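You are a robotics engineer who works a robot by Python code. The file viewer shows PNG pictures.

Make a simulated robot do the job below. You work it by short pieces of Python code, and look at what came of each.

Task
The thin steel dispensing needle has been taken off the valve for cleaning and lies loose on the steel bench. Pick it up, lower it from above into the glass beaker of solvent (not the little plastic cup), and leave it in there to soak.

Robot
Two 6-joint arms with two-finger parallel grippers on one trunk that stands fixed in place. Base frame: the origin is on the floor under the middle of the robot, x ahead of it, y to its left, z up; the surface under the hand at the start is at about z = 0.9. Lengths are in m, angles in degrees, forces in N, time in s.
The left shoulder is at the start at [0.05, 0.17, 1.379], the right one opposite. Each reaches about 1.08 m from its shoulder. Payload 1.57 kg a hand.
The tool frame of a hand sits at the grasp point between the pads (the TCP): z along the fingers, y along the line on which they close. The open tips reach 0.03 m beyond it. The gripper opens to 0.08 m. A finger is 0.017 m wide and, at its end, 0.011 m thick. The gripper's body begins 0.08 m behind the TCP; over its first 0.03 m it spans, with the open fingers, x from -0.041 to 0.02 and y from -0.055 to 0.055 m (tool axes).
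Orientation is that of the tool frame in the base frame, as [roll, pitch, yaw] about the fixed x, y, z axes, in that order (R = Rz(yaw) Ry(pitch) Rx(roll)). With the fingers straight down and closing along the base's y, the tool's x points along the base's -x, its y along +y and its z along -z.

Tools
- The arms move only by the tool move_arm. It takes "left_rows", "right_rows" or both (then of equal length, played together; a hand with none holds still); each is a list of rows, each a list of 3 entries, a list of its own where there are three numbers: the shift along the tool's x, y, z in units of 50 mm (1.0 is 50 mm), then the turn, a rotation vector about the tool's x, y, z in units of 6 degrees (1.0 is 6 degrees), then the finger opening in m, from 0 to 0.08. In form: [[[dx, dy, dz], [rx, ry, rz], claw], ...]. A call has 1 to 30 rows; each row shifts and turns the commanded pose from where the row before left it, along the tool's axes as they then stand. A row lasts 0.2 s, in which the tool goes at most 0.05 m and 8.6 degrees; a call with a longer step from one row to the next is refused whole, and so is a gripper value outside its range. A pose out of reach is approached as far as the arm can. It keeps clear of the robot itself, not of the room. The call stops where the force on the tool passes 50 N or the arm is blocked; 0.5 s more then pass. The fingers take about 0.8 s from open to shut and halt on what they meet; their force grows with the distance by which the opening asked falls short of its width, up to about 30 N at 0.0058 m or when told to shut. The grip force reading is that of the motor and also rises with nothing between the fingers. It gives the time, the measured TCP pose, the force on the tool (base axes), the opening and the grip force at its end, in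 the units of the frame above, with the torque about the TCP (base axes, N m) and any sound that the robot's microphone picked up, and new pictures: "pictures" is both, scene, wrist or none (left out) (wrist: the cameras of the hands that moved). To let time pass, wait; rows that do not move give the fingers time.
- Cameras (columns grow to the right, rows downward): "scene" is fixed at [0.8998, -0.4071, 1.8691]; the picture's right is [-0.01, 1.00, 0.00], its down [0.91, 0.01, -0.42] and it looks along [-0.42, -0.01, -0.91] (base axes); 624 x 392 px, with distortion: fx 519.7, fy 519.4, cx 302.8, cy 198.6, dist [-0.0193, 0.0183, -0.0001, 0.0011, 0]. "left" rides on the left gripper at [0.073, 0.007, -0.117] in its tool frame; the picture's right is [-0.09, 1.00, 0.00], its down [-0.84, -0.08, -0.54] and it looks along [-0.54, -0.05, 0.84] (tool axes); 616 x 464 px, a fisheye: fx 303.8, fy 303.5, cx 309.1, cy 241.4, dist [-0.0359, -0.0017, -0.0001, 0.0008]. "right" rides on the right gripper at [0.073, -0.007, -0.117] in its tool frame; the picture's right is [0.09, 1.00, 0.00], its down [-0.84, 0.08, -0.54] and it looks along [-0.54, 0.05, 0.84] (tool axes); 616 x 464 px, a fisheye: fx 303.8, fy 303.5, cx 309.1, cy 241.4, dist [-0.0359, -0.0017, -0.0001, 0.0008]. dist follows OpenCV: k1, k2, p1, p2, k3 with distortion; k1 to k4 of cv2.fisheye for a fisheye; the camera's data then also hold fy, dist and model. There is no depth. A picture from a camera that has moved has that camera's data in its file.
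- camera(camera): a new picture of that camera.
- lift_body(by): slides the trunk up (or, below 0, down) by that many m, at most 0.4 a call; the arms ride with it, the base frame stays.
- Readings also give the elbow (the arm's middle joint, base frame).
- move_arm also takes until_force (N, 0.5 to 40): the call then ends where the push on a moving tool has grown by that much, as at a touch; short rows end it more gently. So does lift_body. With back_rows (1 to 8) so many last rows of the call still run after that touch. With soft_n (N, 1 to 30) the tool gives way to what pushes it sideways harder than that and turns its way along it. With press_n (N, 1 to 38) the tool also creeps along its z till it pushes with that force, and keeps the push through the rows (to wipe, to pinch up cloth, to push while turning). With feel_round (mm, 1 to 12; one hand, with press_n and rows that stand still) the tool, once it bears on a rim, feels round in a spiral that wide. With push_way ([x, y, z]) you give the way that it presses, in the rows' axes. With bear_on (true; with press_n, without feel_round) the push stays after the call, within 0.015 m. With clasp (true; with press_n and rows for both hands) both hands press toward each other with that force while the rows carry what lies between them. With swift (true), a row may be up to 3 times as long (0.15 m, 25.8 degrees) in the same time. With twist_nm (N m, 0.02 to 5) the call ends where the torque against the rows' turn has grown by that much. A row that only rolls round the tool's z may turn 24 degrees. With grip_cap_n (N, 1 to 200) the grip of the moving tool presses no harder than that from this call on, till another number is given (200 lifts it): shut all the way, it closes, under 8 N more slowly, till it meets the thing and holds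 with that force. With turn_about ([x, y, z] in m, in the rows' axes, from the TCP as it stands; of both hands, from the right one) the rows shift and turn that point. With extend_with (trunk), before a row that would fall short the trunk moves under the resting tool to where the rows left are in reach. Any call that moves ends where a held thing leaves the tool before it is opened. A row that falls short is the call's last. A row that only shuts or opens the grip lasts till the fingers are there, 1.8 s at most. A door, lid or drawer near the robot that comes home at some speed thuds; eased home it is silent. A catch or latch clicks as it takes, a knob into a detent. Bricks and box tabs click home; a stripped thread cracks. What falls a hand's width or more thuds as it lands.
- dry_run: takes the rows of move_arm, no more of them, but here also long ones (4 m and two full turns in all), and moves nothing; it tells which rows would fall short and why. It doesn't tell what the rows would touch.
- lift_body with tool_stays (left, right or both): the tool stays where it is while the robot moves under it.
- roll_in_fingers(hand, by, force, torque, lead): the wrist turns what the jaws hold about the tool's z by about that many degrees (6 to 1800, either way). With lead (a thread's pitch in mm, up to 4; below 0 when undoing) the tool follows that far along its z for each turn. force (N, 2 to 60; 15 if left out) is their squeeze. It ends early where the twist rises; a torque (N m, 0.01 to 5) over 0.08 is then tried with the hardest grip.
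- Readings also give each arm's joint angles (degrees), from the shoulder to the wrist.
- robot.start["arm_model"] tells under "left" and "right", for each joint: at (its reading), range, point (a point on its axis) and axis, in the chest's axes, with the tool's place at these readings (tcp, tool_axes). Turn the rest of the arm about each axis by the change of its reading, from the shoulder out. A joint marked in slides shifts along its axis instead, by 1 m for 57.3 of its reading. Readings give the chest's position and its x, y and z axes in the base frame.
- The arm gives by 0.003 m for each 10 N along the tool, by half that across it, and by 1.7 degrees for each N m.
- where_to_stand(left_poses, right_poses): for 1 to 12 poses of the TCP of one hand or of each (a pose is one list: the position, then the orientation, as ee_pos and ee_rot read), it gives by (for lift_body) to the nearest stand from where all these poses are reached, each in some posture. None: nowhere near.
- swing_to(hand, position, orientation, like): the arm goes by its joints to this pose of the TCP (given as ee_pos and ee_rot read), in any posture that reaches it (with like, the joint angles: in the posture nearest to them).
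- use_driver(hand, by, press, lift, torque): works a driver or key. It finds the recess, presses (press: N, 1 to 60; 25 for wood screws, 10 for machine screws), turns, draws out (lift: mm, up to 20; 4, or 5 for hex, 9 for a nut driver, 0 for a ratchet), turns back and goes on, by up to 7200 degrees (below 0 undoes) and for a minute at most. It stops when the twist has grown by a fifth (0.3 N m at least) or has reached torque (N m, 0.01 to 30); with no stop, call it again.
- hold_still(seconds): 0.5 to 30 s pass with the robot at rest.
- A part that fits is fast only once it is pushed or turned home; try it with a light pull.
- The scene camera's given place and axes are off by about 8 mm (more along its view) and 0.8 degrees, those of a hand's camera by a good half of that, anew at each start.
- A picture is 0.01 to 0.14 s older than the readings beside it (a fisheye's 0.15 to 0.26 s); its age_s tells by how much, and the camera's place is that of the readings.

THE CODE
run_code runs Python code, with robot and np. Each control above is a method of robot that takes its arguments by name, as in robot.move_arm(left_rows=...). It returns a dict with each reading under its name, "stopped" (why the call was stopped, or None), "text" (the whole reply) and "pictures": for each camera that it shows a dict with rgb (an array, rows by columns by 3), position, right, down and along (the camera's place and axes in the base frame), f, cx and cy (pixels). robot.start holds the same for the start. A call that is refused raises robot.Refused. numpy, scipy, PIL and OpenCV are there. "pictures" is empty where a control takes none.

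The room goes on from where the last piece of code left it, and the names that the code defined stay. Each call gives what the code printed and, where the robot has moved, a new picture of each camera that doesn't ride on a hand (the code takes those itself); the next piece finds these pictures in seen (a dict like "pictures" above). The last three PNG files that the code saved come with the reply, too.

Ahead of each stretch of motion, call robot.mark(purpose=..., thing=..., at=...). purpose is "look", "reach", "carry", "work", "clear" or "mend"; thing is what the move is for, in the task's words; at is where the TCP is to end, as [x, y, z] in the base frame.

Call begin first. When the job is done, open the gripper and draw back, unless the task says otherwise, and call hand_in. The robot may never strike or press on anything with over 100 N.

Request:
begin()

```text
The code runs in /workdir/runs/start0.
t: 0.0
left_ee_pos: [0.6541, -0.0621, 1.1578]
left_ee_rot: [179.9, -0.1, 180.0]
left_wrist_force: [-0.4, -0.2, 0.9]
left_wrist_torque: [0.03, 0.01, 0.01]
left_grip_width: 0.08
left_gripper_force: 0.2
left_joint angles: [-21.0, 0.0, 7.1, 7.0, 0.0, -90.0, 21.0]
left_elbow: [0.5624, -0.0265, 1.3772]
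right_ee_pos: [0.454, -0.6447, 1.1566]
right_ee_rot: [179.9, -0.1, -180.0]
right_wrist_force: [-0.4, -1.3, -0.5]
right_wrist_torque: [0.0, 0.04, -0.01]
right_grip_width: 0.0801
right_gripper_force: 0.0
right_joint angles: [49.6, 0.0, 6.0, 6.7, 0.0, -90.0, -49.6]
right_elbow: [0.3876, -0.5694, 1.3821]
trunk travel left (down, up): [-0.884, 0.086]
chest position: [0.0018, -0.0019, 1.3779]
chest axes: [[1.0, 0.0002, -0.0011], [-0.0002, 1.0, 0.0011], [0.0011, -0.0011, 1.0]]
at 0 s; pictures: scene
```

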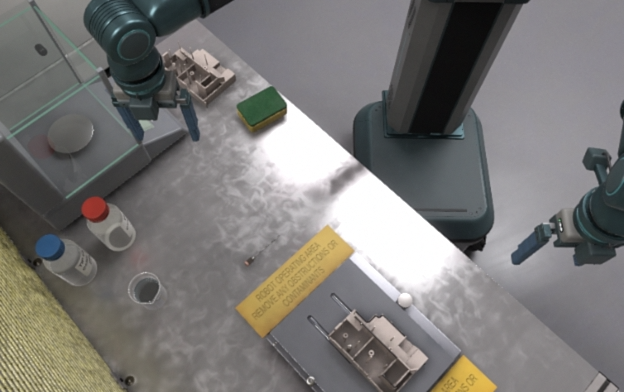

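```python
from PIL import Image
import cv2
print(robot.start.keys())
print(robot.start['text'])
print(robot.start['arm_model'])
P={}
for c in ['scene','left','right']:
    r=robot.camera(camera=c)
    p=r['pictures'][c]; P[c]=p
    print(c,{k:v for k,v in p.items() if k!='rgb'})
    im=Image.fromarray(p['rgb']); im=im.resize((im.width*2,im.height*2),Image.LANCZOS); im.save(c+'0.png')
```

```text
dict_keys(['stopped', 'text', 't', 'left_ee_pos', 'left_ee_rot', 'left_wrist_force', 'left_wrist_torque', 'left_grip_width', 'left_gripper_force', 'left_joint angles', 'left_elbow', 'right_ee_pos', 'right_ee_rot', 'right_wrist_force', 'right_wrist_torque', 'right_grip_width', 'right_gripper_force', 'right_joint angles', 'right_elbow', 'trunk travel left (down, up)', 'chest position', 'chest axes', 'pictures', 'arm_model'])
t: 0.0
left_ee_pos: [0.6541, -0.0621, 1.1578]
left_ee_rot: [179.9, -0.1, 180.0]
left_wrist_force: [-0.4, -0.2, 0.9]
left_wrist_torque: [0.03, 0.01, 0.01]
left_grip_width: 0.08
left_gripper_force: 0.2
left_joint angles: [-21.0, 0.0, 7.1, 7.0, 0.0, -90.0, 21.0]
left_elbow: [0.5624, -0.0265, 1.3772]
right_ee_pos: [0.454, -0.6447, 1.1566]
right_ee_rot: [179.9, -0.1, -180.0]
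right_wrist_force: [-0.4, -1.3, -0.5]
right_wrist_torque: [0.0, 0.04, -0.01]
right_grip_width: 0.0801
right_gripper_force: 0.0
right_joint angles: [49.6, 0.0, 6.0, 6.7, 0.0, -90.0, -49.6]
right_elbow: [0.3876, -0.5694, 1.3821]
trunk travel left (down, up): [-0.884, 0.086]
chest position: [0.0018, -0.0019, 1.3779]
chest axes: [[1.0, 0.0002, -0.0011], [-0.0002, 1.0, 0.0011], [0.0011, -0.0011, 1.0]]
{'left': {'at': [-21.01, 0.0, 7.07, 6.98, 0.0, -89.99, 21.01], 'range': [[-107.0, 107.0], [0.0, 0.0], [0.0, 14.0], [0.0, 14.0], [-164.0, 164.0], [-115.0, 115.0], [-172.0, 172.0]], 'point': [[0.0486, 0.1714, -0.1094], [0.0485, 0.1715, 0.0006], [0.425, 0.0269, 0.0012], [0.5574, -0.024, 0.0014], [0.5574, -0.024, 0.0014], [0.6508, -0.0598, 0.0015], [0.6508, -0.0599, -0.0635]], 'axis': [[-0.0011, 0.0011, 1.0], [0.0, 0.0, 0.0], [0.9335, -0.3585, 0.0014], [0.9335, -0.3585, 0.0014], [-0.9335, 0.3585, -0.0014], [-0.3585, -0.9335, 0.0007], [-0.0012, 0.0012, 1.0]], 'slides': [False, False, True, True, False, False, False], 'tcp': [0.651, -0.0601, -0.2185], 'tool_axes': [[-1.0, -0.0001, -0.0012], [-0.0001, 1.0, -0.0012], [0.0012, -0.0012, -1.0]]}, 'right': {'at': [49.62, 0.01, 6.0, 6.71, 0.0, -90.0, -49.63], 'range': [[-107.0, 107.0], [0.0, 0.0], [0.0, 14.0], [0.0, 14.0], [-164.0, 164.0], [-115.0, 115.0], [-172.0, 172.0]], 'point': [[0.0486, -0.1686, -0.109], [0.0485, -0.1685, 0.001], [0.2977, -0.4616, 0.0016], [0.3865, -0.566, 0.0018], [0.3865, -0.566, 0.0018], [0.4513, -0.6422, 0.0019], [0.4514, -0.6422, -0.0631]], 'axis': [[0.0011, -0.0011, -1.0], [0.0, 0.0, 0.0], [0.6479, -0.7617, 0.0015], [0.6479, -0.7617, 0.0015], [0.6479, -0.7617, 0.0015], [-0.7617, -0.6479, -0.0001], [0.001, -0.0011, -1.0]], 'slides': [False, False, True, True, False, False, False], 'tcp': [0.4515, -0.6424, -0.2181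], 'tool_axes': [[-1.0, -0.0002, -0.001], [-0.0002, 1.0, -0.0011], [0.001, -0.0011, -1.0]]}}
scene {'position': array([ 0.8998, -0.4071,  1.8691]), 'right': array([-0.0139,  0.9999,  0.    ]), 'down': array([ 0.9096,  0.0126, -0.4153]), 'along': array([-0.4152, -0.0058, -0.9097]), 'f': 519.7, 'cx': 302.8, 'cy': 198.6, 'fy': 519.4, 'dist': array([-0.0193,  0.0183, -0.0001,  0.0011,  0.    ]), 'model': 'radial', 'age_s': 0.041}
left {'position': array([ 0.5804, -0.056 ,  1.2754]), 'right': array([9.300e-02, 9.957e-01, 1.000e-04]), 'down': array([ 0.837 , -0.0783,  0.5417]), 'along': array([ 0.5393, -0.0502, -0.8406]), 'f': 303.8, 'cx': 309.1, 'cy': 241.4, 'fy': 303.5, 'dist': array([-0.0359, -0.0017, -0.0001,  0.0008]), 'model': 'fisheye', 'age_s': 0.189}
right {'position': array([ 0.3807, -0.6525,  1.2762]), 'right': array([-0.0918,  0.9958,  0.0025]), 'down': array([0.8375, 0.0759, 0.5412]), 'along': array([ 0.5387,  0.0517, -0.8409]), 'f': 303.8, 'cx': 309.1, 'cy': 241.4, 'fy': 303.5, 'dist': array([-0.0359, -0.0017, -0.0001,  0.0008]), 'model': 'fisheye', 'age_s': 0.212}
at 0 s; pictures: scene0.png, left0.png, right0.png
```

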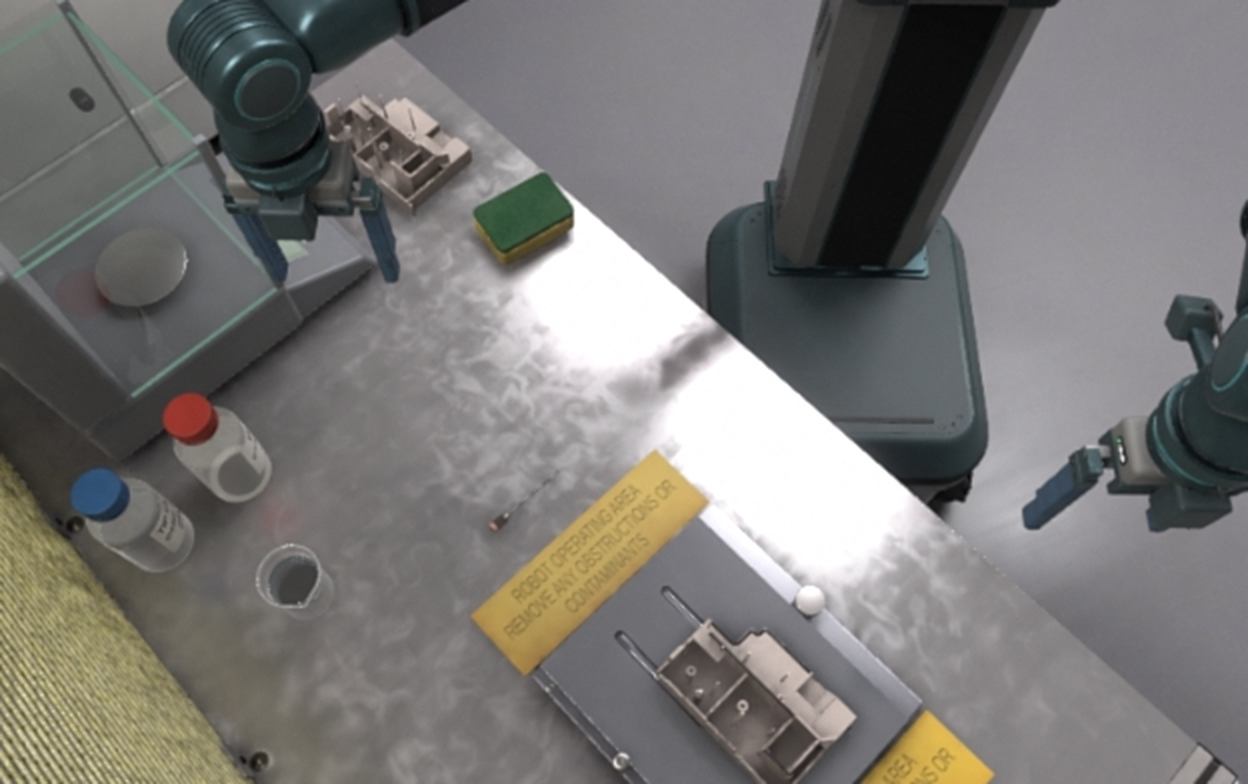

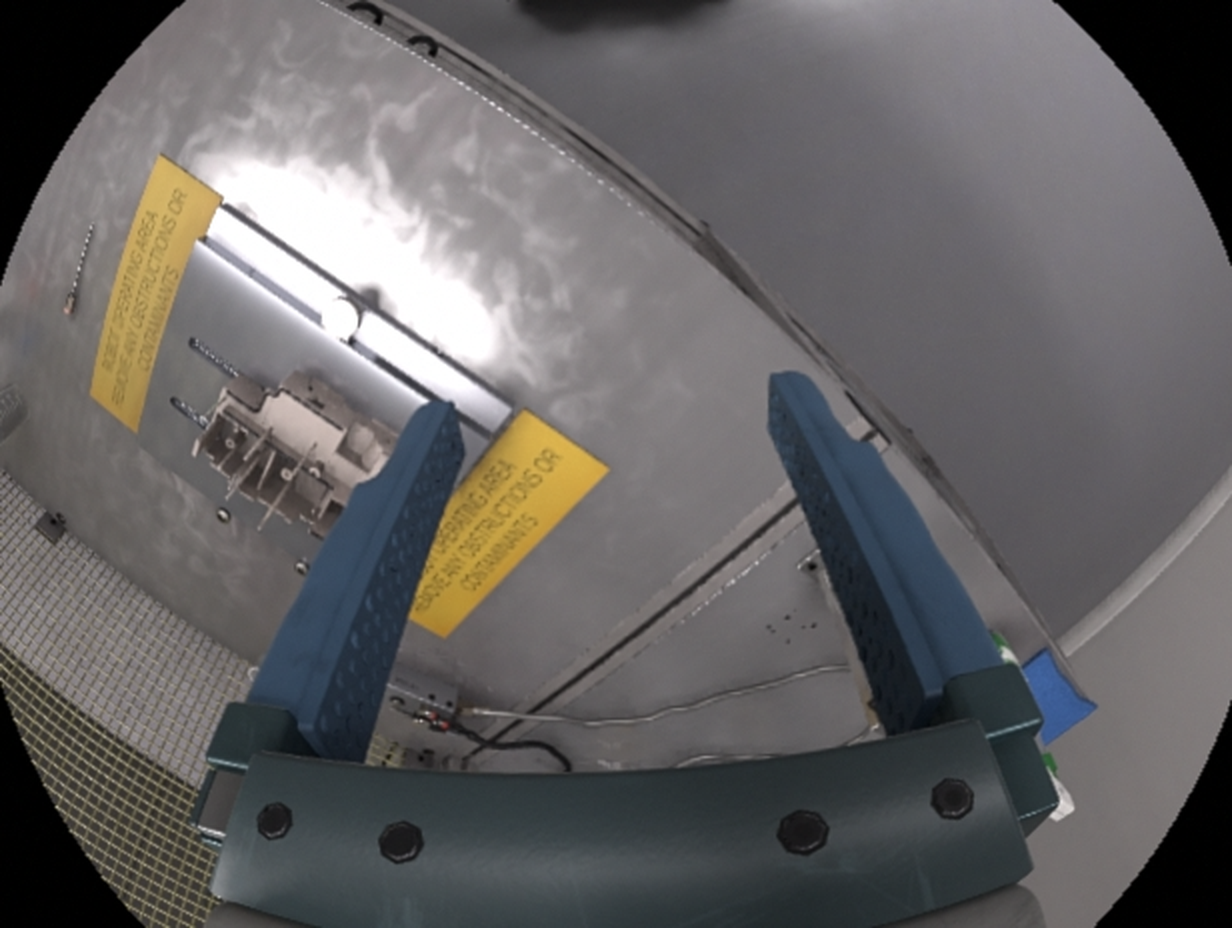

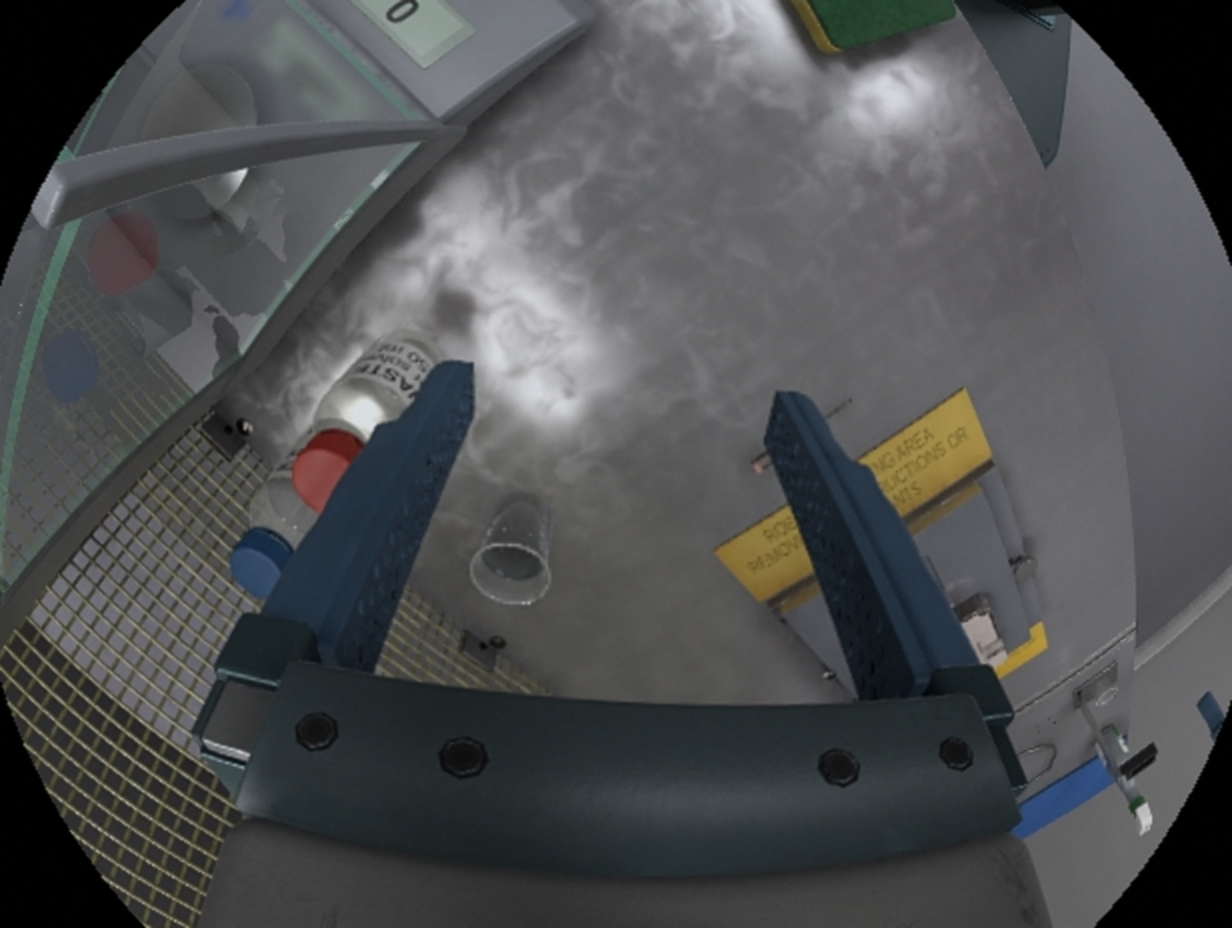

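```python
from scipy.spatial.transform import Rotation as Rot
def ray(p,u,v):
    K=np.array([[p['f'],0,p['cx']],[0,p['fy'],p['cy']],[0,0,1.]])
    pt=np.array([[[u,v]]],float)
    if p['model']=='fisheye': n=cv2.fisheye.undistortPoints(pt,K,np.array(p['dist'],float).reshape(4,1))[0,0]
    else: n=cv2.undistortPoints(pt,K,np.array(p['dist'],float))[0,0]
    d=n[0]*p['right']+n[1]*p['down']+p['along']
    return np.array(p['position']),d/np.linalg.norm(d)
def onz(p,u,v,z):
    o,d=ray(p,u,v); return o+d*(z-o[2])/d[2]
def proj(p,X):
    X=np.atleast_2d(X)-p['position']
    C=np.stack([X@p['right'],X@p['down'],X@p['along']],1)
    K=np.array([[p['f'],0,p['cx']],[0,p['fy'],p['cy']],[0,0,1.]])
    if p['model']=='fisheye': return cv2.fisheye.projectPoints(C.reshape(-1,1,3),np.zeros(3),np.zeros(3),K,np.array(p['dist'],float))[0].reshape(-1,2)
    return cv2.projectPoints(C,np.zeros(3),np.zeros(3),K,np.array(p['dist'],float))[0].reshape(-1,2)
def tri(obs):
    A=np.zeros((3,3));b=np.zeros(3);R=[]
    for p,u,v in obs:
        o,d=ray(p,u,v);M=np.eye(3)-np.outer(d,d);A+=M;b+=M@o;R.append((o,M))
    X=np.linalg.solve(A,b)
    return X,[round(float(np.linalg.norm(M@(X-o))),4) for o,M in R]
from PIL import ImageDraw
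def crop(p,x0,y0,x1,y1,s,name,pts=None,grid=10,gain=None):
    a=p['rgb'][y0:y1,x0:x1]
    if gain:
        a=a.astype(float);lo,hi=np.percentile(a,[0.3,99.7]);a=np.clip((a-lo)/(hi-lo)*255,0,255).astype(np.uint8)
    im=Image.fromarray(a).resize(((x1-x0)*s,(y1-y0)*s),Image.BICUBIC)
    d=ImageDraw.Draw(im)
    for x in range((x0//grid+1)*grid,x1,grid):
        X=(x-x0+.5)*s; d.line([X,0,X,8],fill=(255,255,0)); d.text((X-8,10),str(x),fill=(255,255,0))
    for y in range((y0//grid+1)*grid,y1,grid):
        Y=(y-y0+.5)*s; d.line([0,Y,8,Y],fill=(255,255,0)); d.text((10,Y-5),str(y),fill=(255,255,0))
    if pts is not None:
        for u,v in pts:
            X=(u-x0+.5)*s;Y=(v-y0+.5)*s; d.ellipse([X-1.5,Y-1.5,X+1.5,Y+1.5],fill=(255,0,0))
    im.save(name)
crop(P['scene'],230,220,300,280,14,'a.png')
crop(P['left'],10,100,70,170,14,'b.png')
crop(P['right'],365,185,440,250,14,'c.png')
```

```text
at 0 s; pictures: a.png, b.png, c.png
```

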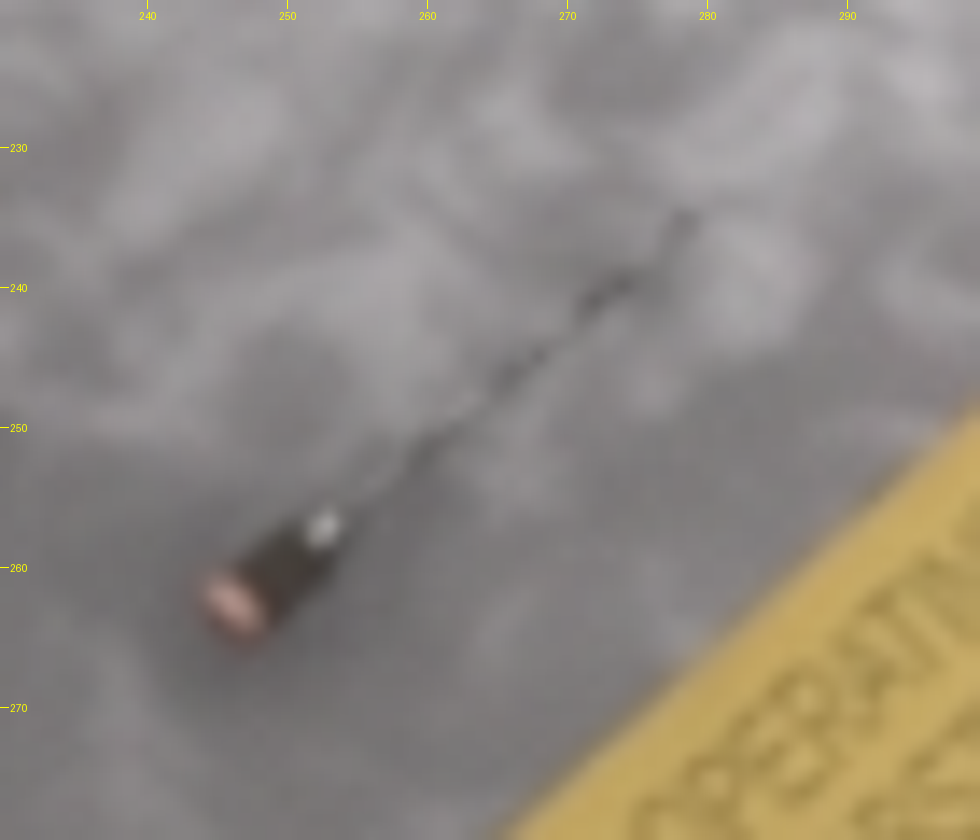

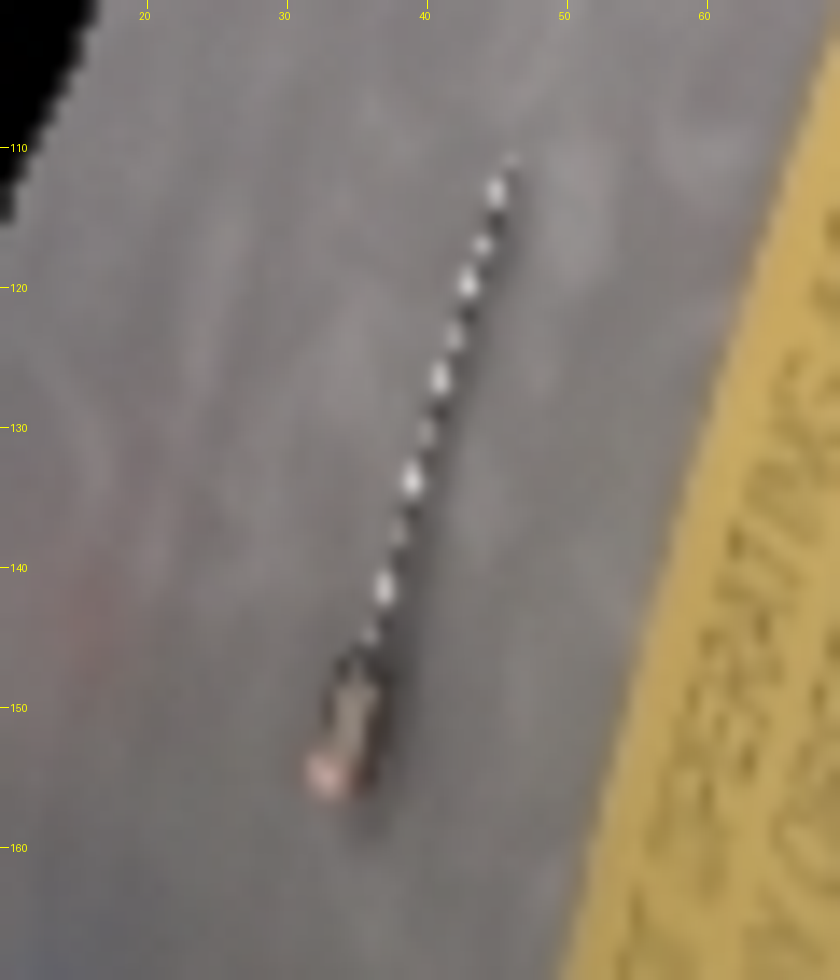

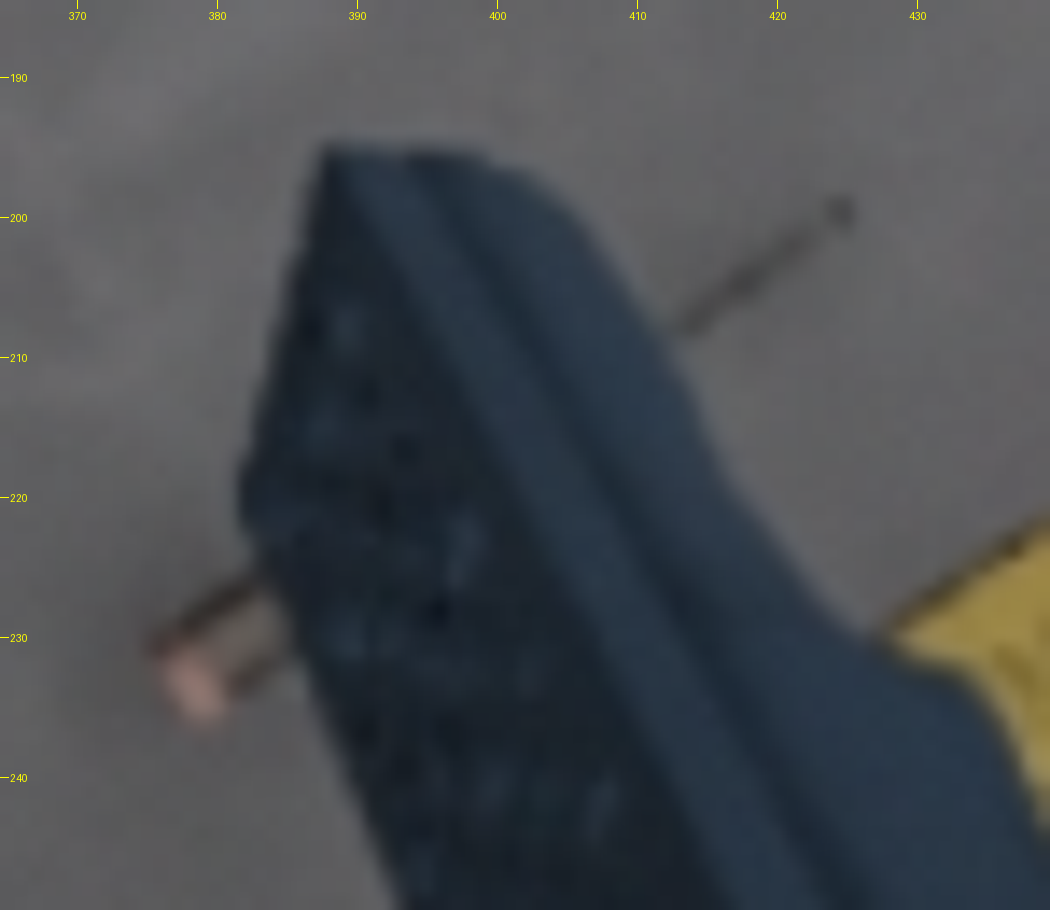

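```python
S,L,Rr=P['scene'],P['left'],P['right']
hub=[(S,246.0,262.7),(L,33.3,154.8),(Rr,378.2,233.4)]
tip=[(S,279,234.7),(L,46.3,110.7),(Rr,425,199.3)]
for n,o in (('hub',hub),('tip',tip)):
    print(n,tri(o),tri(o[1:]),[onz(*a,0.903).round(4) for a in o])
crop(S,115,260,180,320,14,'a.png')
crop(Rr,220,235,295,315,12,'b.png')
crop(S,330,240,520,392,6,'c.png',grid=20)
```

```text
hub (array([ 0.59323572, -0.52856825,  0.91387954]), [0.0106, 0.008, 0.005]) (array([ 0.58854941, -0.53469352,  0.91732204]), [0.0001, 0.0001]) [array([ 0.5969, -0.5213,  0.903 ]), array([ 0.589 , -0.5539,  0.903 ]), array([ 0.5967, -0.53  ,  0.903 ])]
tip (array([ 0.5332005 , -0.46775492,  0.9071814 ]), [0.0105, 0.0082, 0.0054]) (array([ 0.52905967, -0.47482002,  0.91006303]), [0.0019, 0.0019]) [array([ 0.5382, -0.4593,  0.903 ]), array([ 0.5264, -0.4818,  0.903 ]), array([ 0.5339, -0.4718,  0.903 ])]
at 0 s; pictures: a.png, b.png, c.png
```

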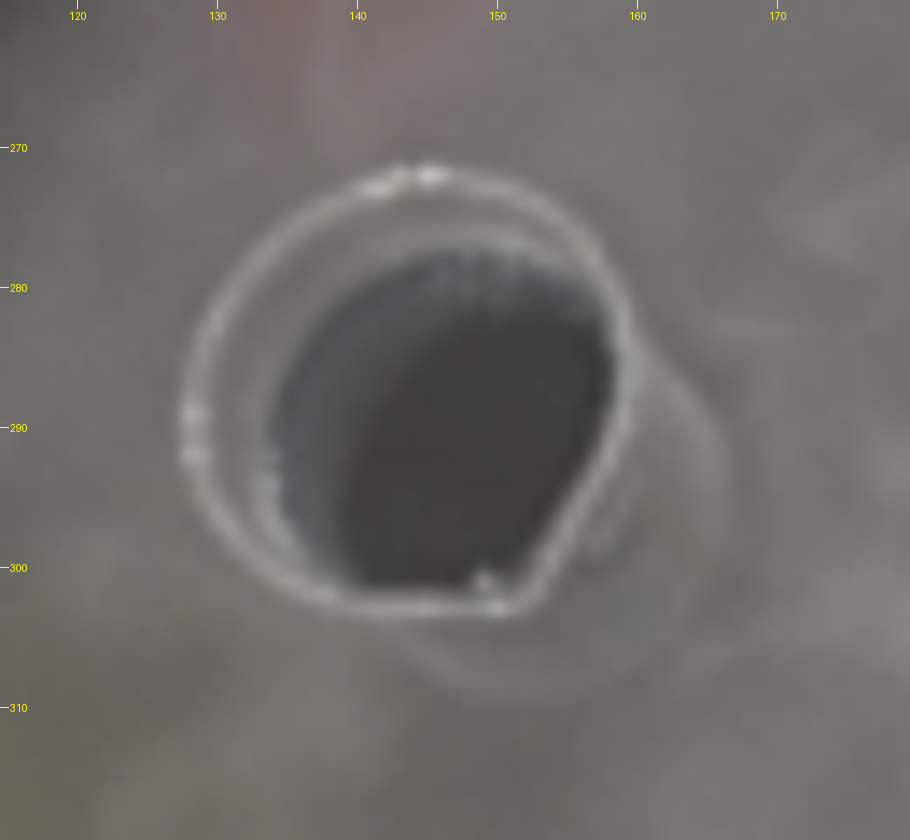

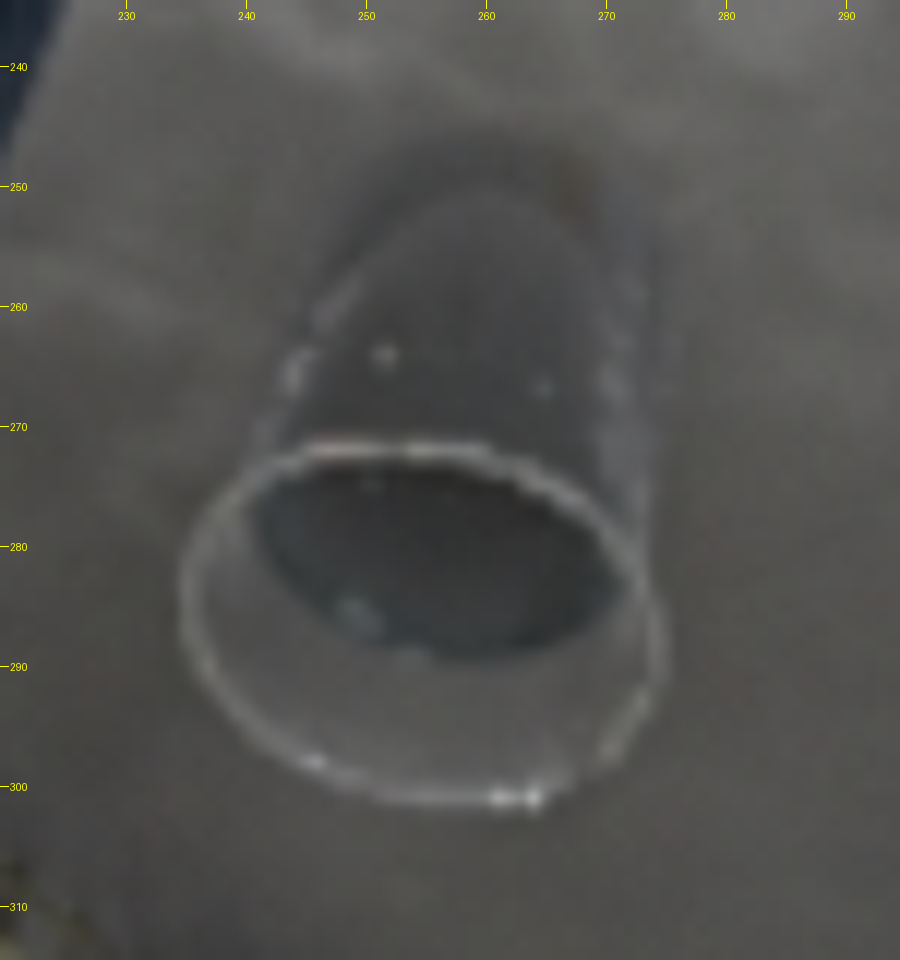

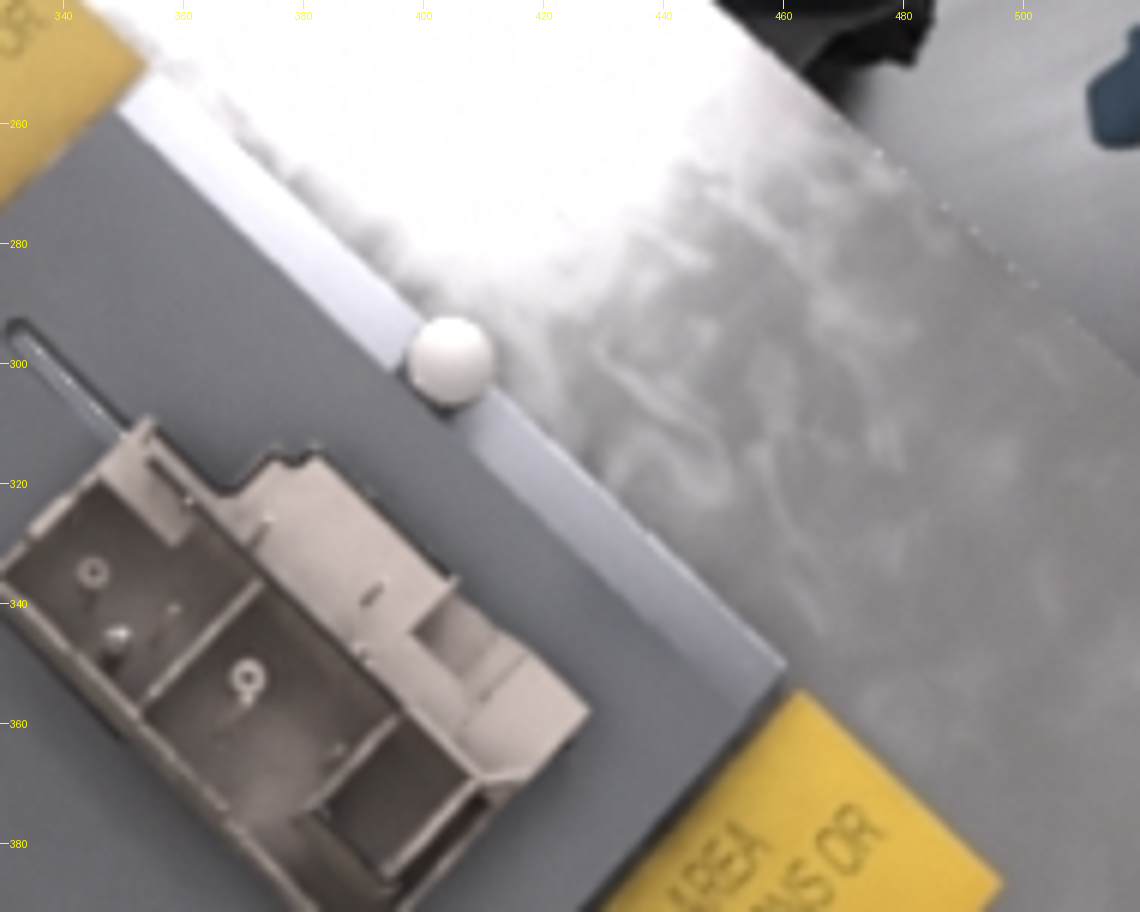

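```python
print(tri([(S,143.7,287.5),(Rr,254.7,286.3)]))
crop(S,225,215,365,345,8,'a.png')
crop(L,35,65,125,225,7,'b.png')
crop(Rr,345,180,600,430,4,'c.png',grid=20)
```

```text
(array([ 0.6637545 , -0.69870504,  0.95948741]), [0.0033, 0.0033])
at 0 s; pictures: a.png, b.png, c.png
```

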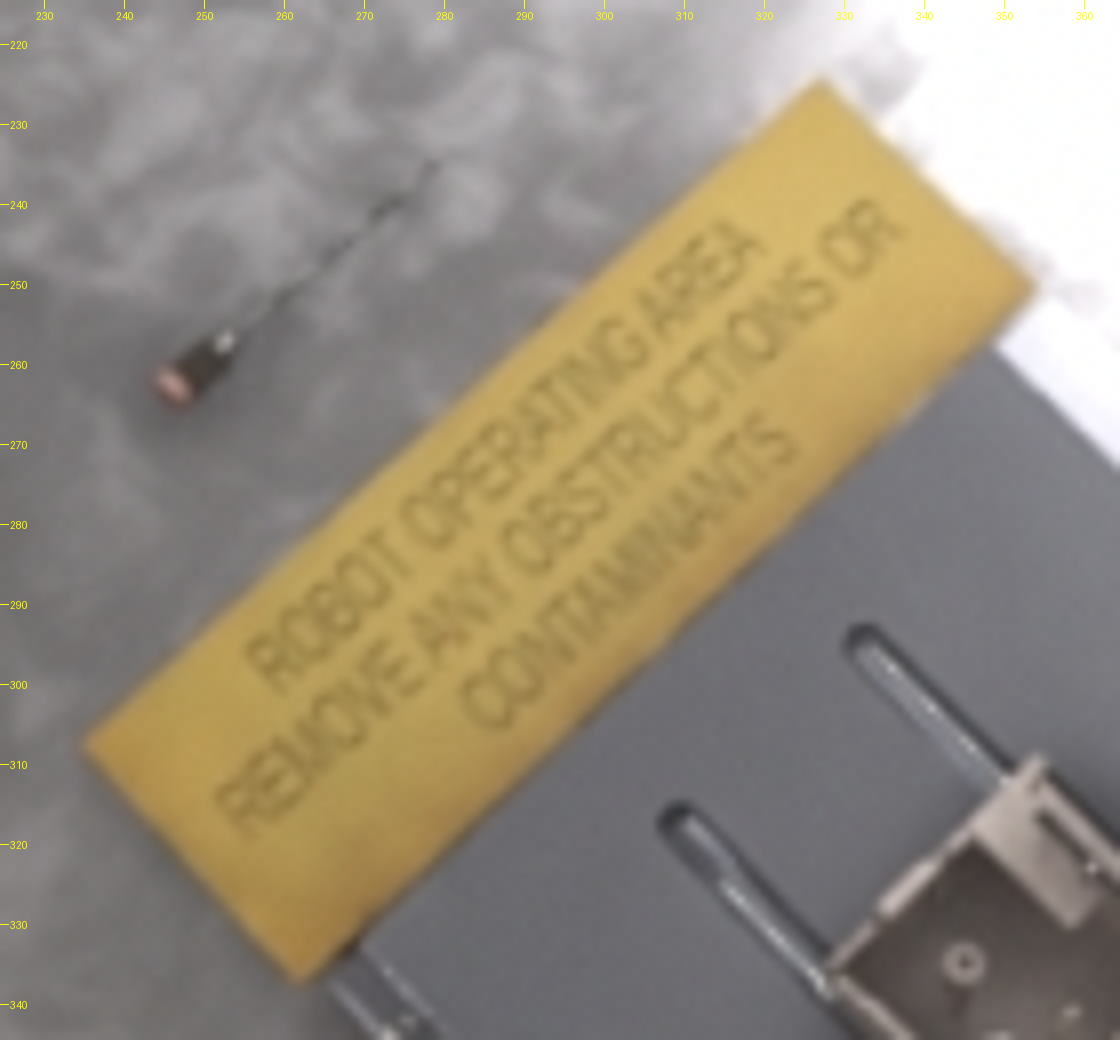

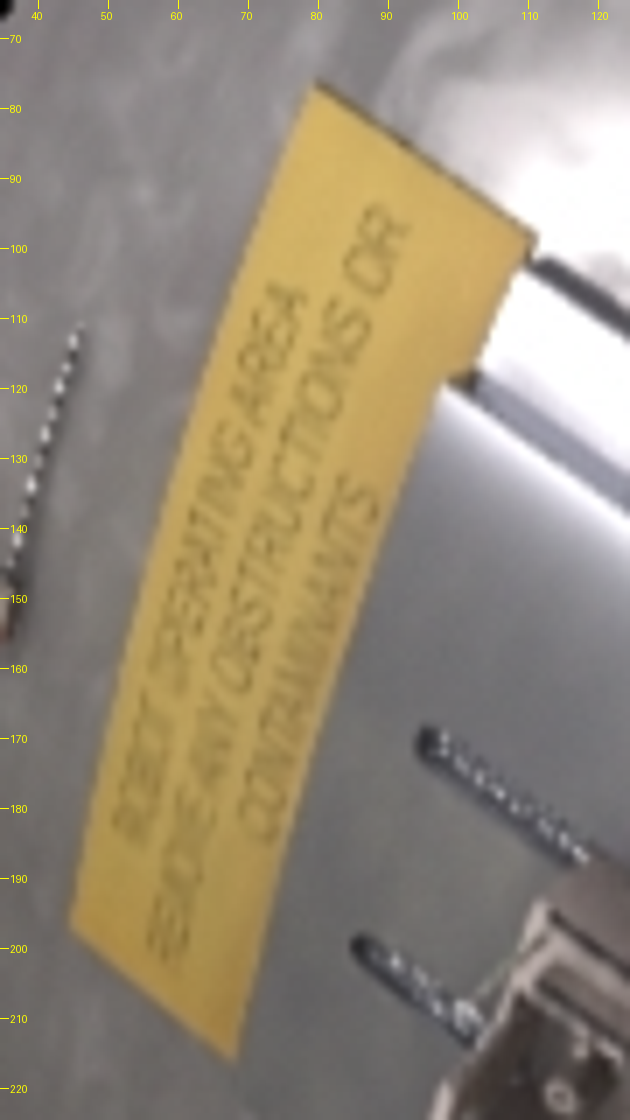

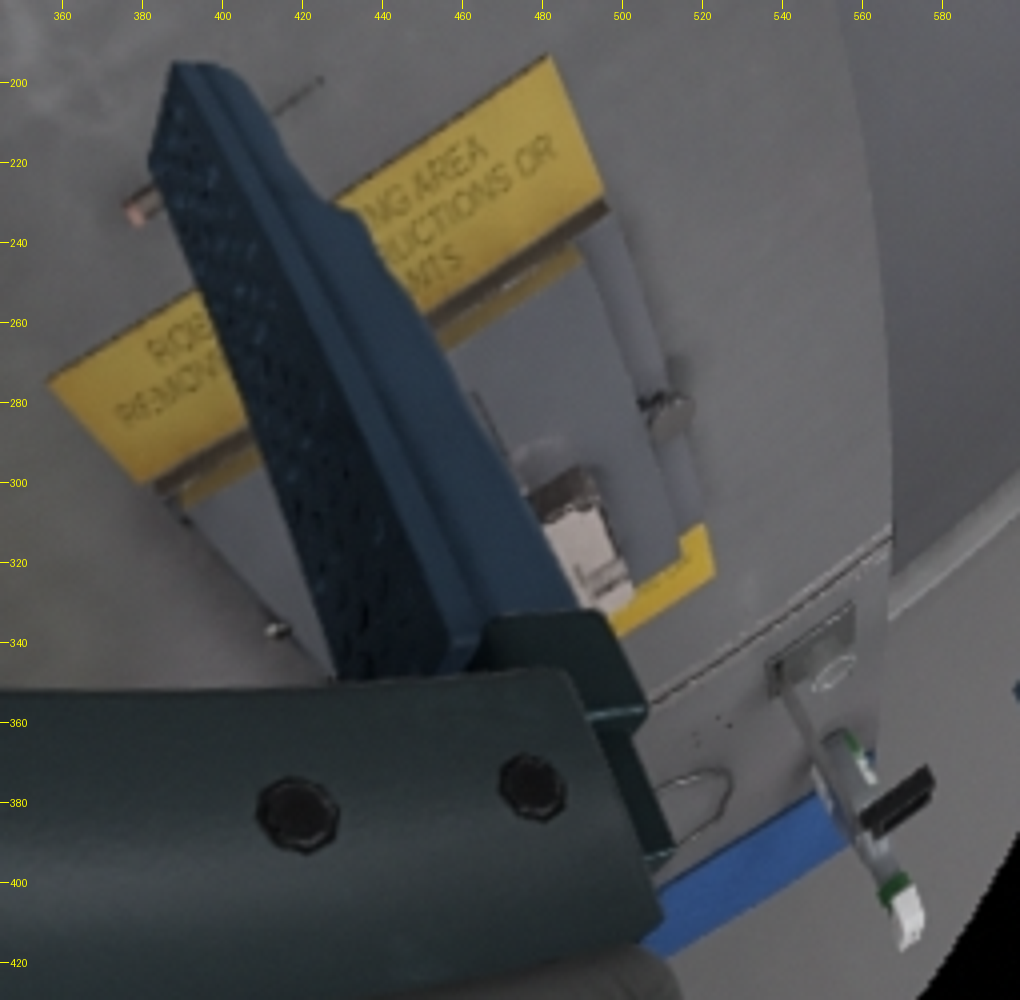

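```python
cA=[(S,327.2,223.5),(L,79.5,76),(Rr,481.8,192.8)]
cB=[(S,234.5,307.7),(L,44.3,196.7),(Rr,355.8,275)]
cC=[(S,354.5,250),(L,111.5,98.3)]
for o in (cA,cB): print(tri(o),tri(o[1:]))
def RR(r,h='right'): return Rot.from_euler('xyz',r[h+'_ee_rot'],degrees=True)
import inspect
for rows in ([[[0,0,1],[0,0,0],0.08]],[[[0,0,4],[0,0,0],0.08]],[[[-2,2,0],[0,0,0],0.08]],[[[0,0,0],[0,3,0],0.08]]):
    print(robot.dry_run(right_rows=rows)['text'])
crop(Rr,190,160,440,260,5,'a.png')
print(proj(S,[[0.654,-0.062,0.91]]))
```

```text
(array([ 0.50870046, -0.37327802,  0.90700401]), [0.0109, 0.0088, 0.0061]) (array([ 0.50476358, -0.38161649,  0.90896569]), [0.0025, 0.0025])
(array([ 0.67752699, -0.54606991,  0.90632712]), [0.0115, 0.0089, 0.0046]) (array([ 0.67157392, -0.5515508 ,  0.91040921]), [0.0007, 0.0007])
right hand would fall short: row 1 (row 1: the arm can't take that pose from this posture; short by 0.05 m and 0.0 degrees; the last pose is in reach with the trunk moved by -0.05 m; with extend_with the robot looks for a place from which the rows are in reach)
right hand would fall short: row 1 (row 1: the arm can't take that pose from this posture; short by 0.2 m and 0.0 degrees; the last pose is in reach with the trunk moved by -0.2 m; with extend_with the robot looks for a place from which the rows are in reach)
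every row is in reach
right hand would fall short: row 1 (row 1: the arm can't take that pose from this posture; short by 0.001 m and 11.0 degrees; no clear posture reaches the last pose from here; it does with the tool turned by [0.0, -15.0, 0.0] degrees about the base axes; with extend_with the robot looks for a place from which the rows are in reach)
[[488.75742324 294.05112839]]
at 0 s; pictures: scene, a.png
```

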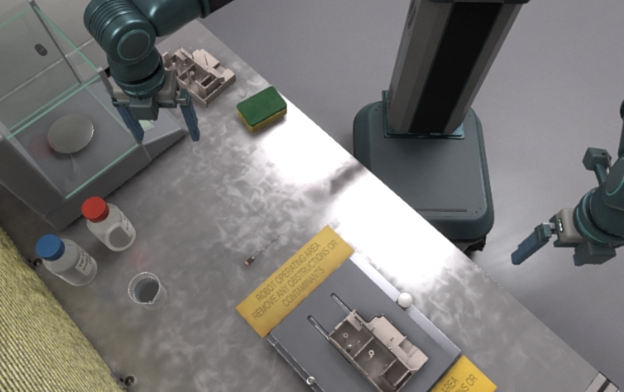

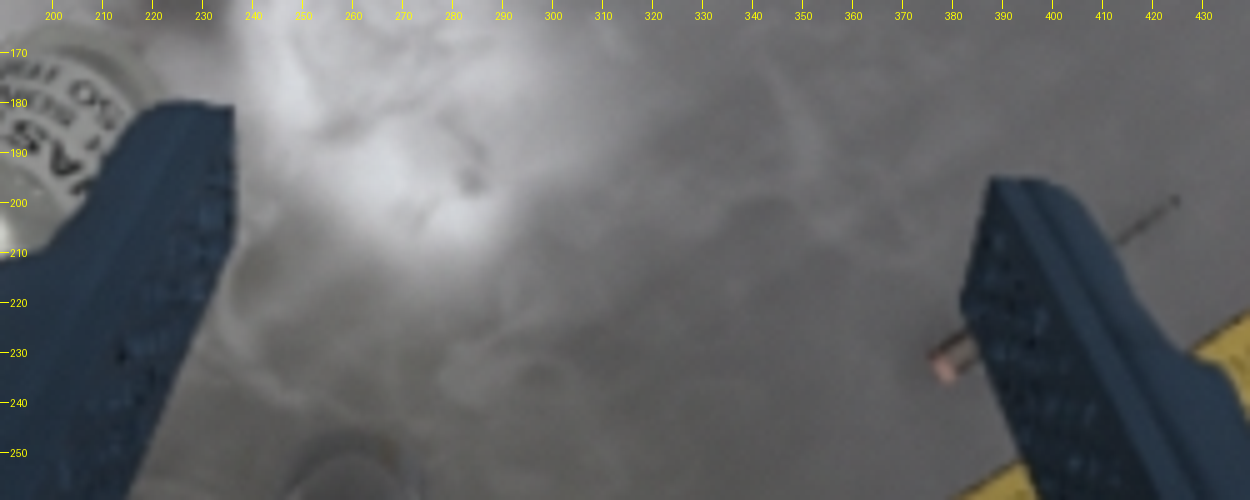

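```python
from scipy.optimize import least_squares
AM=robot.start['arm_model']
def fk(h,q,r):
    m=AM[h]; T=np.eye(4)
    for i in range(7):
        d=q[i]-m['at'][i]; a=np.array(m['axis'][i]); p=np.array(m['point'][i]); M=np.eye(4)
        if np.linalg.norm(a)<.5: continue
        a=a/np.linalg.norm(a)
        if m['slides'][i]: M[:3,3]=a*d/57.2958
        else:
            R=Rot.from_rotvec(a*np.radians(d)).as_matrix(); M[:3,:3]=R; M[:3,3]=p-R@p
        T=T@M
    C=np.array(r['chest axes']).T; c=np.array(r['chest position'])
    pos=C@(T[:3,:3]@np.array(m['tcp'])+T[:3,3])+c
    R=C@T[:3,:3]@np.array(m['tool_axes']).T
    return pos,Rot.from_matrix(R)
r0=robot.start
for h in ('left','right'):
    p,R=fk(h,r0[h+'_joint angles'],r0); print(p,R.as_euler('xyz',degrees=True))
def rows_from(p0,R0,poses,claws):
    rows=[]
    if np.isscalar(claws): claws=[claws]*len(poses)
    for (p,R),c in zip(poses,claws):
        d=R0.inv().apply(np.array(p)-p0)/0.05
        w=np.degrees((R0.inv()*R).as_rotvec())/6
        rows.append([d.tolist(),w.tolist(),float(c)]); p0=np.array(p);R0=R
    return rows
def ori(az,tilt):
    # tool x along azimuth az when upright; tilt>0 points the fingers toward that azimuth
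    x=np.array([np.cos(np.radians(az)),np.sin(np.radians(az)),0]);z=np.array([0,0,-1.]);y=np.cross(z,x)
    return Rot.from_matrix(np.stack([x,y,z],1))*Rot.from_euler('y',tilt,degrees=True)
p0=np.array(r0['right_ee_pos']);R0=RR(r0)
for dz in (0.003,0.01,0.02,0.03,-0.01,-0.02):
    print(dz,robot.dry_run(right_rows=[[[0,0,dz/0.05],[0,0,0],0.08]])['text'])
for t in (0,5,10,15,20,24,-30,-60,-75):
    R=ori(135,t); z=p0[2]+0.22*(1-np.cos(np.radians(t)))
    xy=[0.585,-0.527] if t>=0 else [0.664,-0.70]
    print(t,robot.dry_run(right_rows=rows_from(p0,R0,[(xy+[z],R)],0.03))['text'])
```

```text
[ 0.65339094 -0.06182313  1.15861778] [-1.79997865e+02 -3.59579622e-03 -1.79982812e+02]
[ 0.45324069 -0.64369622  1.15859672] [ 1.79999990e+02 -5.71696138e-03 -1.79987079e+02]
0.003 every row is in reach
0.01 right hand would fall short: row 1 (row 1: the arm can't take that pose from this posture; short by 0.01 m and 0.0 degrees; no clear posture reaches the last pose from here; with extend_with the robot looks for a place from which the rows are in reach)
0.02 right hand would fall short: row 1 (row 1: the arm can't take that pose from this posture; short by 0.02 m and 0.0 degrees; no clear posture reaches the last pose from here; with extend_with the robot looks for a place from which the rows are in reach)
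0.03 right hand would fall short: row 1 (row 1: the arm can't take that pose from this posture; short by 0.03 m and 0.0 degrees; no clear posture reaches the last pose from here; with extend_with the robot looks for a place from which the rows are in reach)
-0.01 right hand would fall short: row 1 (row 1: the arm can't take that pose from this posture; short by 0.01 m and 0.0 degrees; no clear posture reaches the last pose from here; with extend_with the robot looks for a place from which the rows are in reach)
-0.02 right hand would fall short: row 1 (row 1: the arm can't take that pose from this posture; short by 0.02 m and 0.0 degrees; no clear posture reaches the last pose from here; with extend_with the robot looks for a place from which the rows are in reach)
0 every row is in reach
5 every row is in reach
10 every row is in reach
15 every row is in reach
20 right hand would fall short: row 1 (row 1: the arm can't take that pose from this posture; short by 0.138 m and 38.0 degrees; another posture of the arm reaches the last pose; with extend_with the robot looks for a place from which the rows are in reach)
24 right hand would fall short: row 1 (row 1: the arm can't take that pose from this posture; short by 0.158 m and 45.0 degrees; another posture of the arm reaches the last pose; with extend_with the robot looks for a place from which the rows are in reach)
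-30 right hand would fall short: row 1 (row 1: the arm can't take that pose from this posture; short by 0.209 m and 51.0 degrees; another posture of the arm reaches the last pose; with extend_with the robot looks for a place from which the rows are in reach)
-60 right hand would fall short: row 1 (row 1: the arm can't take that pose from this posture; short by 0.242 m and 74.0 degrees; another posture of the arm reaches the last pose; with extend_with the robot looks for a place from which the rows are in reach)
-75 right hand would fall short: row 1 (row 1: the arm can't take that pose from this posture; short by 0.27 m and 85.0 degrees; another posture of the arm reaches the last pose; with extend_with the robot looks for a place from which the rows are in reach)
at 0 s; pictures: scene
```

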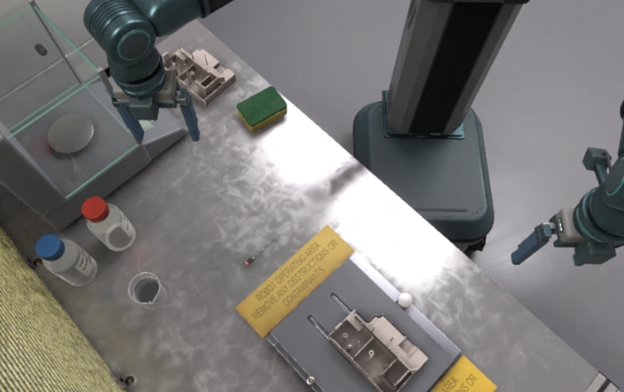

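```python
tips=np.array([[.0085,-.04,.03],[-.0085,-.04,.03],[.0085,.04,.03],[-.0085,.04,.03]])
print(proj(Rr,R0.apply(tips)+p0))
for uv in ((200,20),(450,241),(476,265),(502,287),(520,304)): print('edge',onz(S,*uv,0.906).round(3))
for uv in ((175,10),(250,55),(305,92),(420,197)): print('edgeL',onz(L,*uv,0.908).round(3))
for n,uv in (('bal',(187,132)),('bal2',(62,229)),('red',(120,237)),('blue',(82,270)),('sponge',(262,118))): print(n,onz(S,*uv,0.906).round(3))
rimS=[(145,272),(135,276),(129.5,283),(128,290),(130.5,297),(136,301.3),(152,274),(157,278),(159.3,285)]
rimR=[(250,272),(258,272.2),(266,275.5),(272.5,282),(241,274.3),(236.5,279),(235.2,285),(238.5,292.5),(245.5,298),(253,300.5)]
for z in (0.955,0.965,0.975,0.985):
    for p,pts in ((S,rimS),(Rr,rimR)):
        X=np.array([onz(p,*a,z)[:2] for a in pts])
        f=least_squares(lambda c:np.linalg.norm(X-c[:2],axis=1)-c[2],[.66,-.7,.03]); print(z,f.x.round(4),np.abs(f.fun).max().round(4))
for p,pts in ((S,[(166.7,295),(164,287.5),(163,304),(153,309.3),(145,307)]),(Rr,[(260,245),(250,248.5),(245.5,257),(270,248),(274,256)])):
    X=np.array([onz(p,*a,0.908)[:2] for a in pts])
    f=least_squares(lambda c:np.linalg.norm(X-c[:2],axis=1)-c[2],[.66,-.7,.03]); print('base',f.x.round(4),np.abs(f.fun).max().round(4))
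```

```text
[[238.236683   187.45674548]
 [238.7084133  214.98241673]
 [383.82527599 199.75311976]
 [377.84323931 226.13960451]]
edge [-0.013 -0.669  0.906]
edge [ 0.548 -0.123  0.906]
edge [ 0.596 -0.078  0.906]
edge [ 0.639 -0.034  0.906]
edge [ 0.671 -0.005  0.906]
edgeL [ 0.466 -0.21   0.908]
edgeL [ 0.552 -0.122  0.908]
edgeL [ 0.608 -0.063  0.908]
edgeL [0.757 0.082 0.908]
bal [ 0.305 -0.667  0.906]
bal2 [ 0.534 -0.892  0.906]
red [ 0.549 -0.773  0.906]
blue [ 0.617 -0.836  0.906]
sponge [ 0.267 -0.505  0.906]
0.955 [ 0.6618 -0.6968  0.0279] 0.0005
0.955 [ 0.6701 -0.703   0.028 ] 0.0007
0.965 [ 0.6644 -0.6936  0.0276] 0.0005
0.965 [ 0.6611 -0.7014  0.0271] 0.0007
0.975 [ 0.667  -0.6904  0.0273] 0.0005
0.975 [ 0.6521 -0.6999  0.0263] 0.0007
0.985 [ 0.6696 -0.6873  0.0269] 0.0005
0.985 [ 0.6431 -0.6983  0.0254] 0.0007
base [ 0.6666 -0.6907  0.0245] 0.0002
base [ 0.6514 -0.7006  0.0221] 0.0012
at 0 s; pictures: none, as the robot has not moved
```

```python
LW=0.22
def ease(n):
    w=np.minimum(np.minimum(np.arange(n)+.6,n-np.arange(n)-.4),2.0); return np.cumsum(w)/w.sum()
def path(p0,az0,t0,xy,az1,t1,n):
    out=[]
    for s in ease(n):
        t=t0+(t1-t0)*s
        z=p0[2]+LW*(np.cos(np.radians(t0))-np.cos(np.radians(t)))
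        out.append((np.r_[p0[:2]+(np.array(xy)-p0[:2])*s,z],ori(az0+(az1-az0)*s,t)))
    return out
ps=path(p0,180,0,[0.593,-0.532],135,15,8)
rr=rows_from(p0,R0,ps,0.08-0.048*ease(8))
pl=np.array(r0['left_ee_pos']);Rl=RR(r0,'left')
lr=rows_from(pl,Rl,[(pl+np.array([-.1,.1,0])*s,Rl) for s in ease(8)],0.08)
d=robot.dry_run(left_rows=lr,right_rows=rr)['text'];print(d)
if d.startswith('every'):
    robot.mark(purpose='reach',thing='dispensing needle',at=[0.593,-0.532,0.937])
    r=robot.move_arm(left_rows=lr,right_rows=rr,pictures='none');print(r['text'])
    r1=r
    R1=robot.camera(camera='right')['pictures']['right'];L1=robot.camera(camera='left')['pictures']['left']
    crop(R1,0,0,616,464,2,'a.png',grid=50);crop(L1,0,0,616,464,2,'b.png',grid=50)
```

```text
every row is in reach
t: 2.6
left_ee_pos: [0.5545, 0.038, 1.1584]
left_ee_rot: [179.9, -0.1, 180.0]
left_wrist_force: [0.3, 0.4, -0.9]
left_wrist_torque: [-0.01, 0.02, 0.0]
left_grip_width: 0.08
left_gripper_force: 0.2
left_joint angles: [-14.7, 0.0, 3.5, 3.4, 0.0, -90.1, 14.7]
left_elbow: [0.4569, 0.06, 1.3794]
right_ee_pos: [0.5932, -0.5316, 1.1646]
right_ee_rot: [179.9, -14.9, 135.2]
right_wrist_force: [-0.6, -0.3, -0.8]
right_wrist_torque: [0.0, -0.04, -0.01]
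right_grip_width: 0.0313
right_gripper_force: 0.1
right_joint angles: [34.6, 0.0, 8.4, 9.1, 2.8, -104.6, 10.6]
right_elbow: [0.5477, -0.5139, 1.3814]
left joints allow a turn about the tool's z of: [180.0, -150.0]
right joints allow a turn about the tool's z of: [160.0, -180.0]
trunk travel left (down, up): [-0.884, 0.086]
chest position: [0.002, -0.0015, 1.3779]
chest axes: [[1.0, 0.0001, -0.0012], [-0.0001, 1.0, 0.0008], [0.0012, -0.0008, 1.0]]
at 3 s; pictures: scene, a.png, b.png
```

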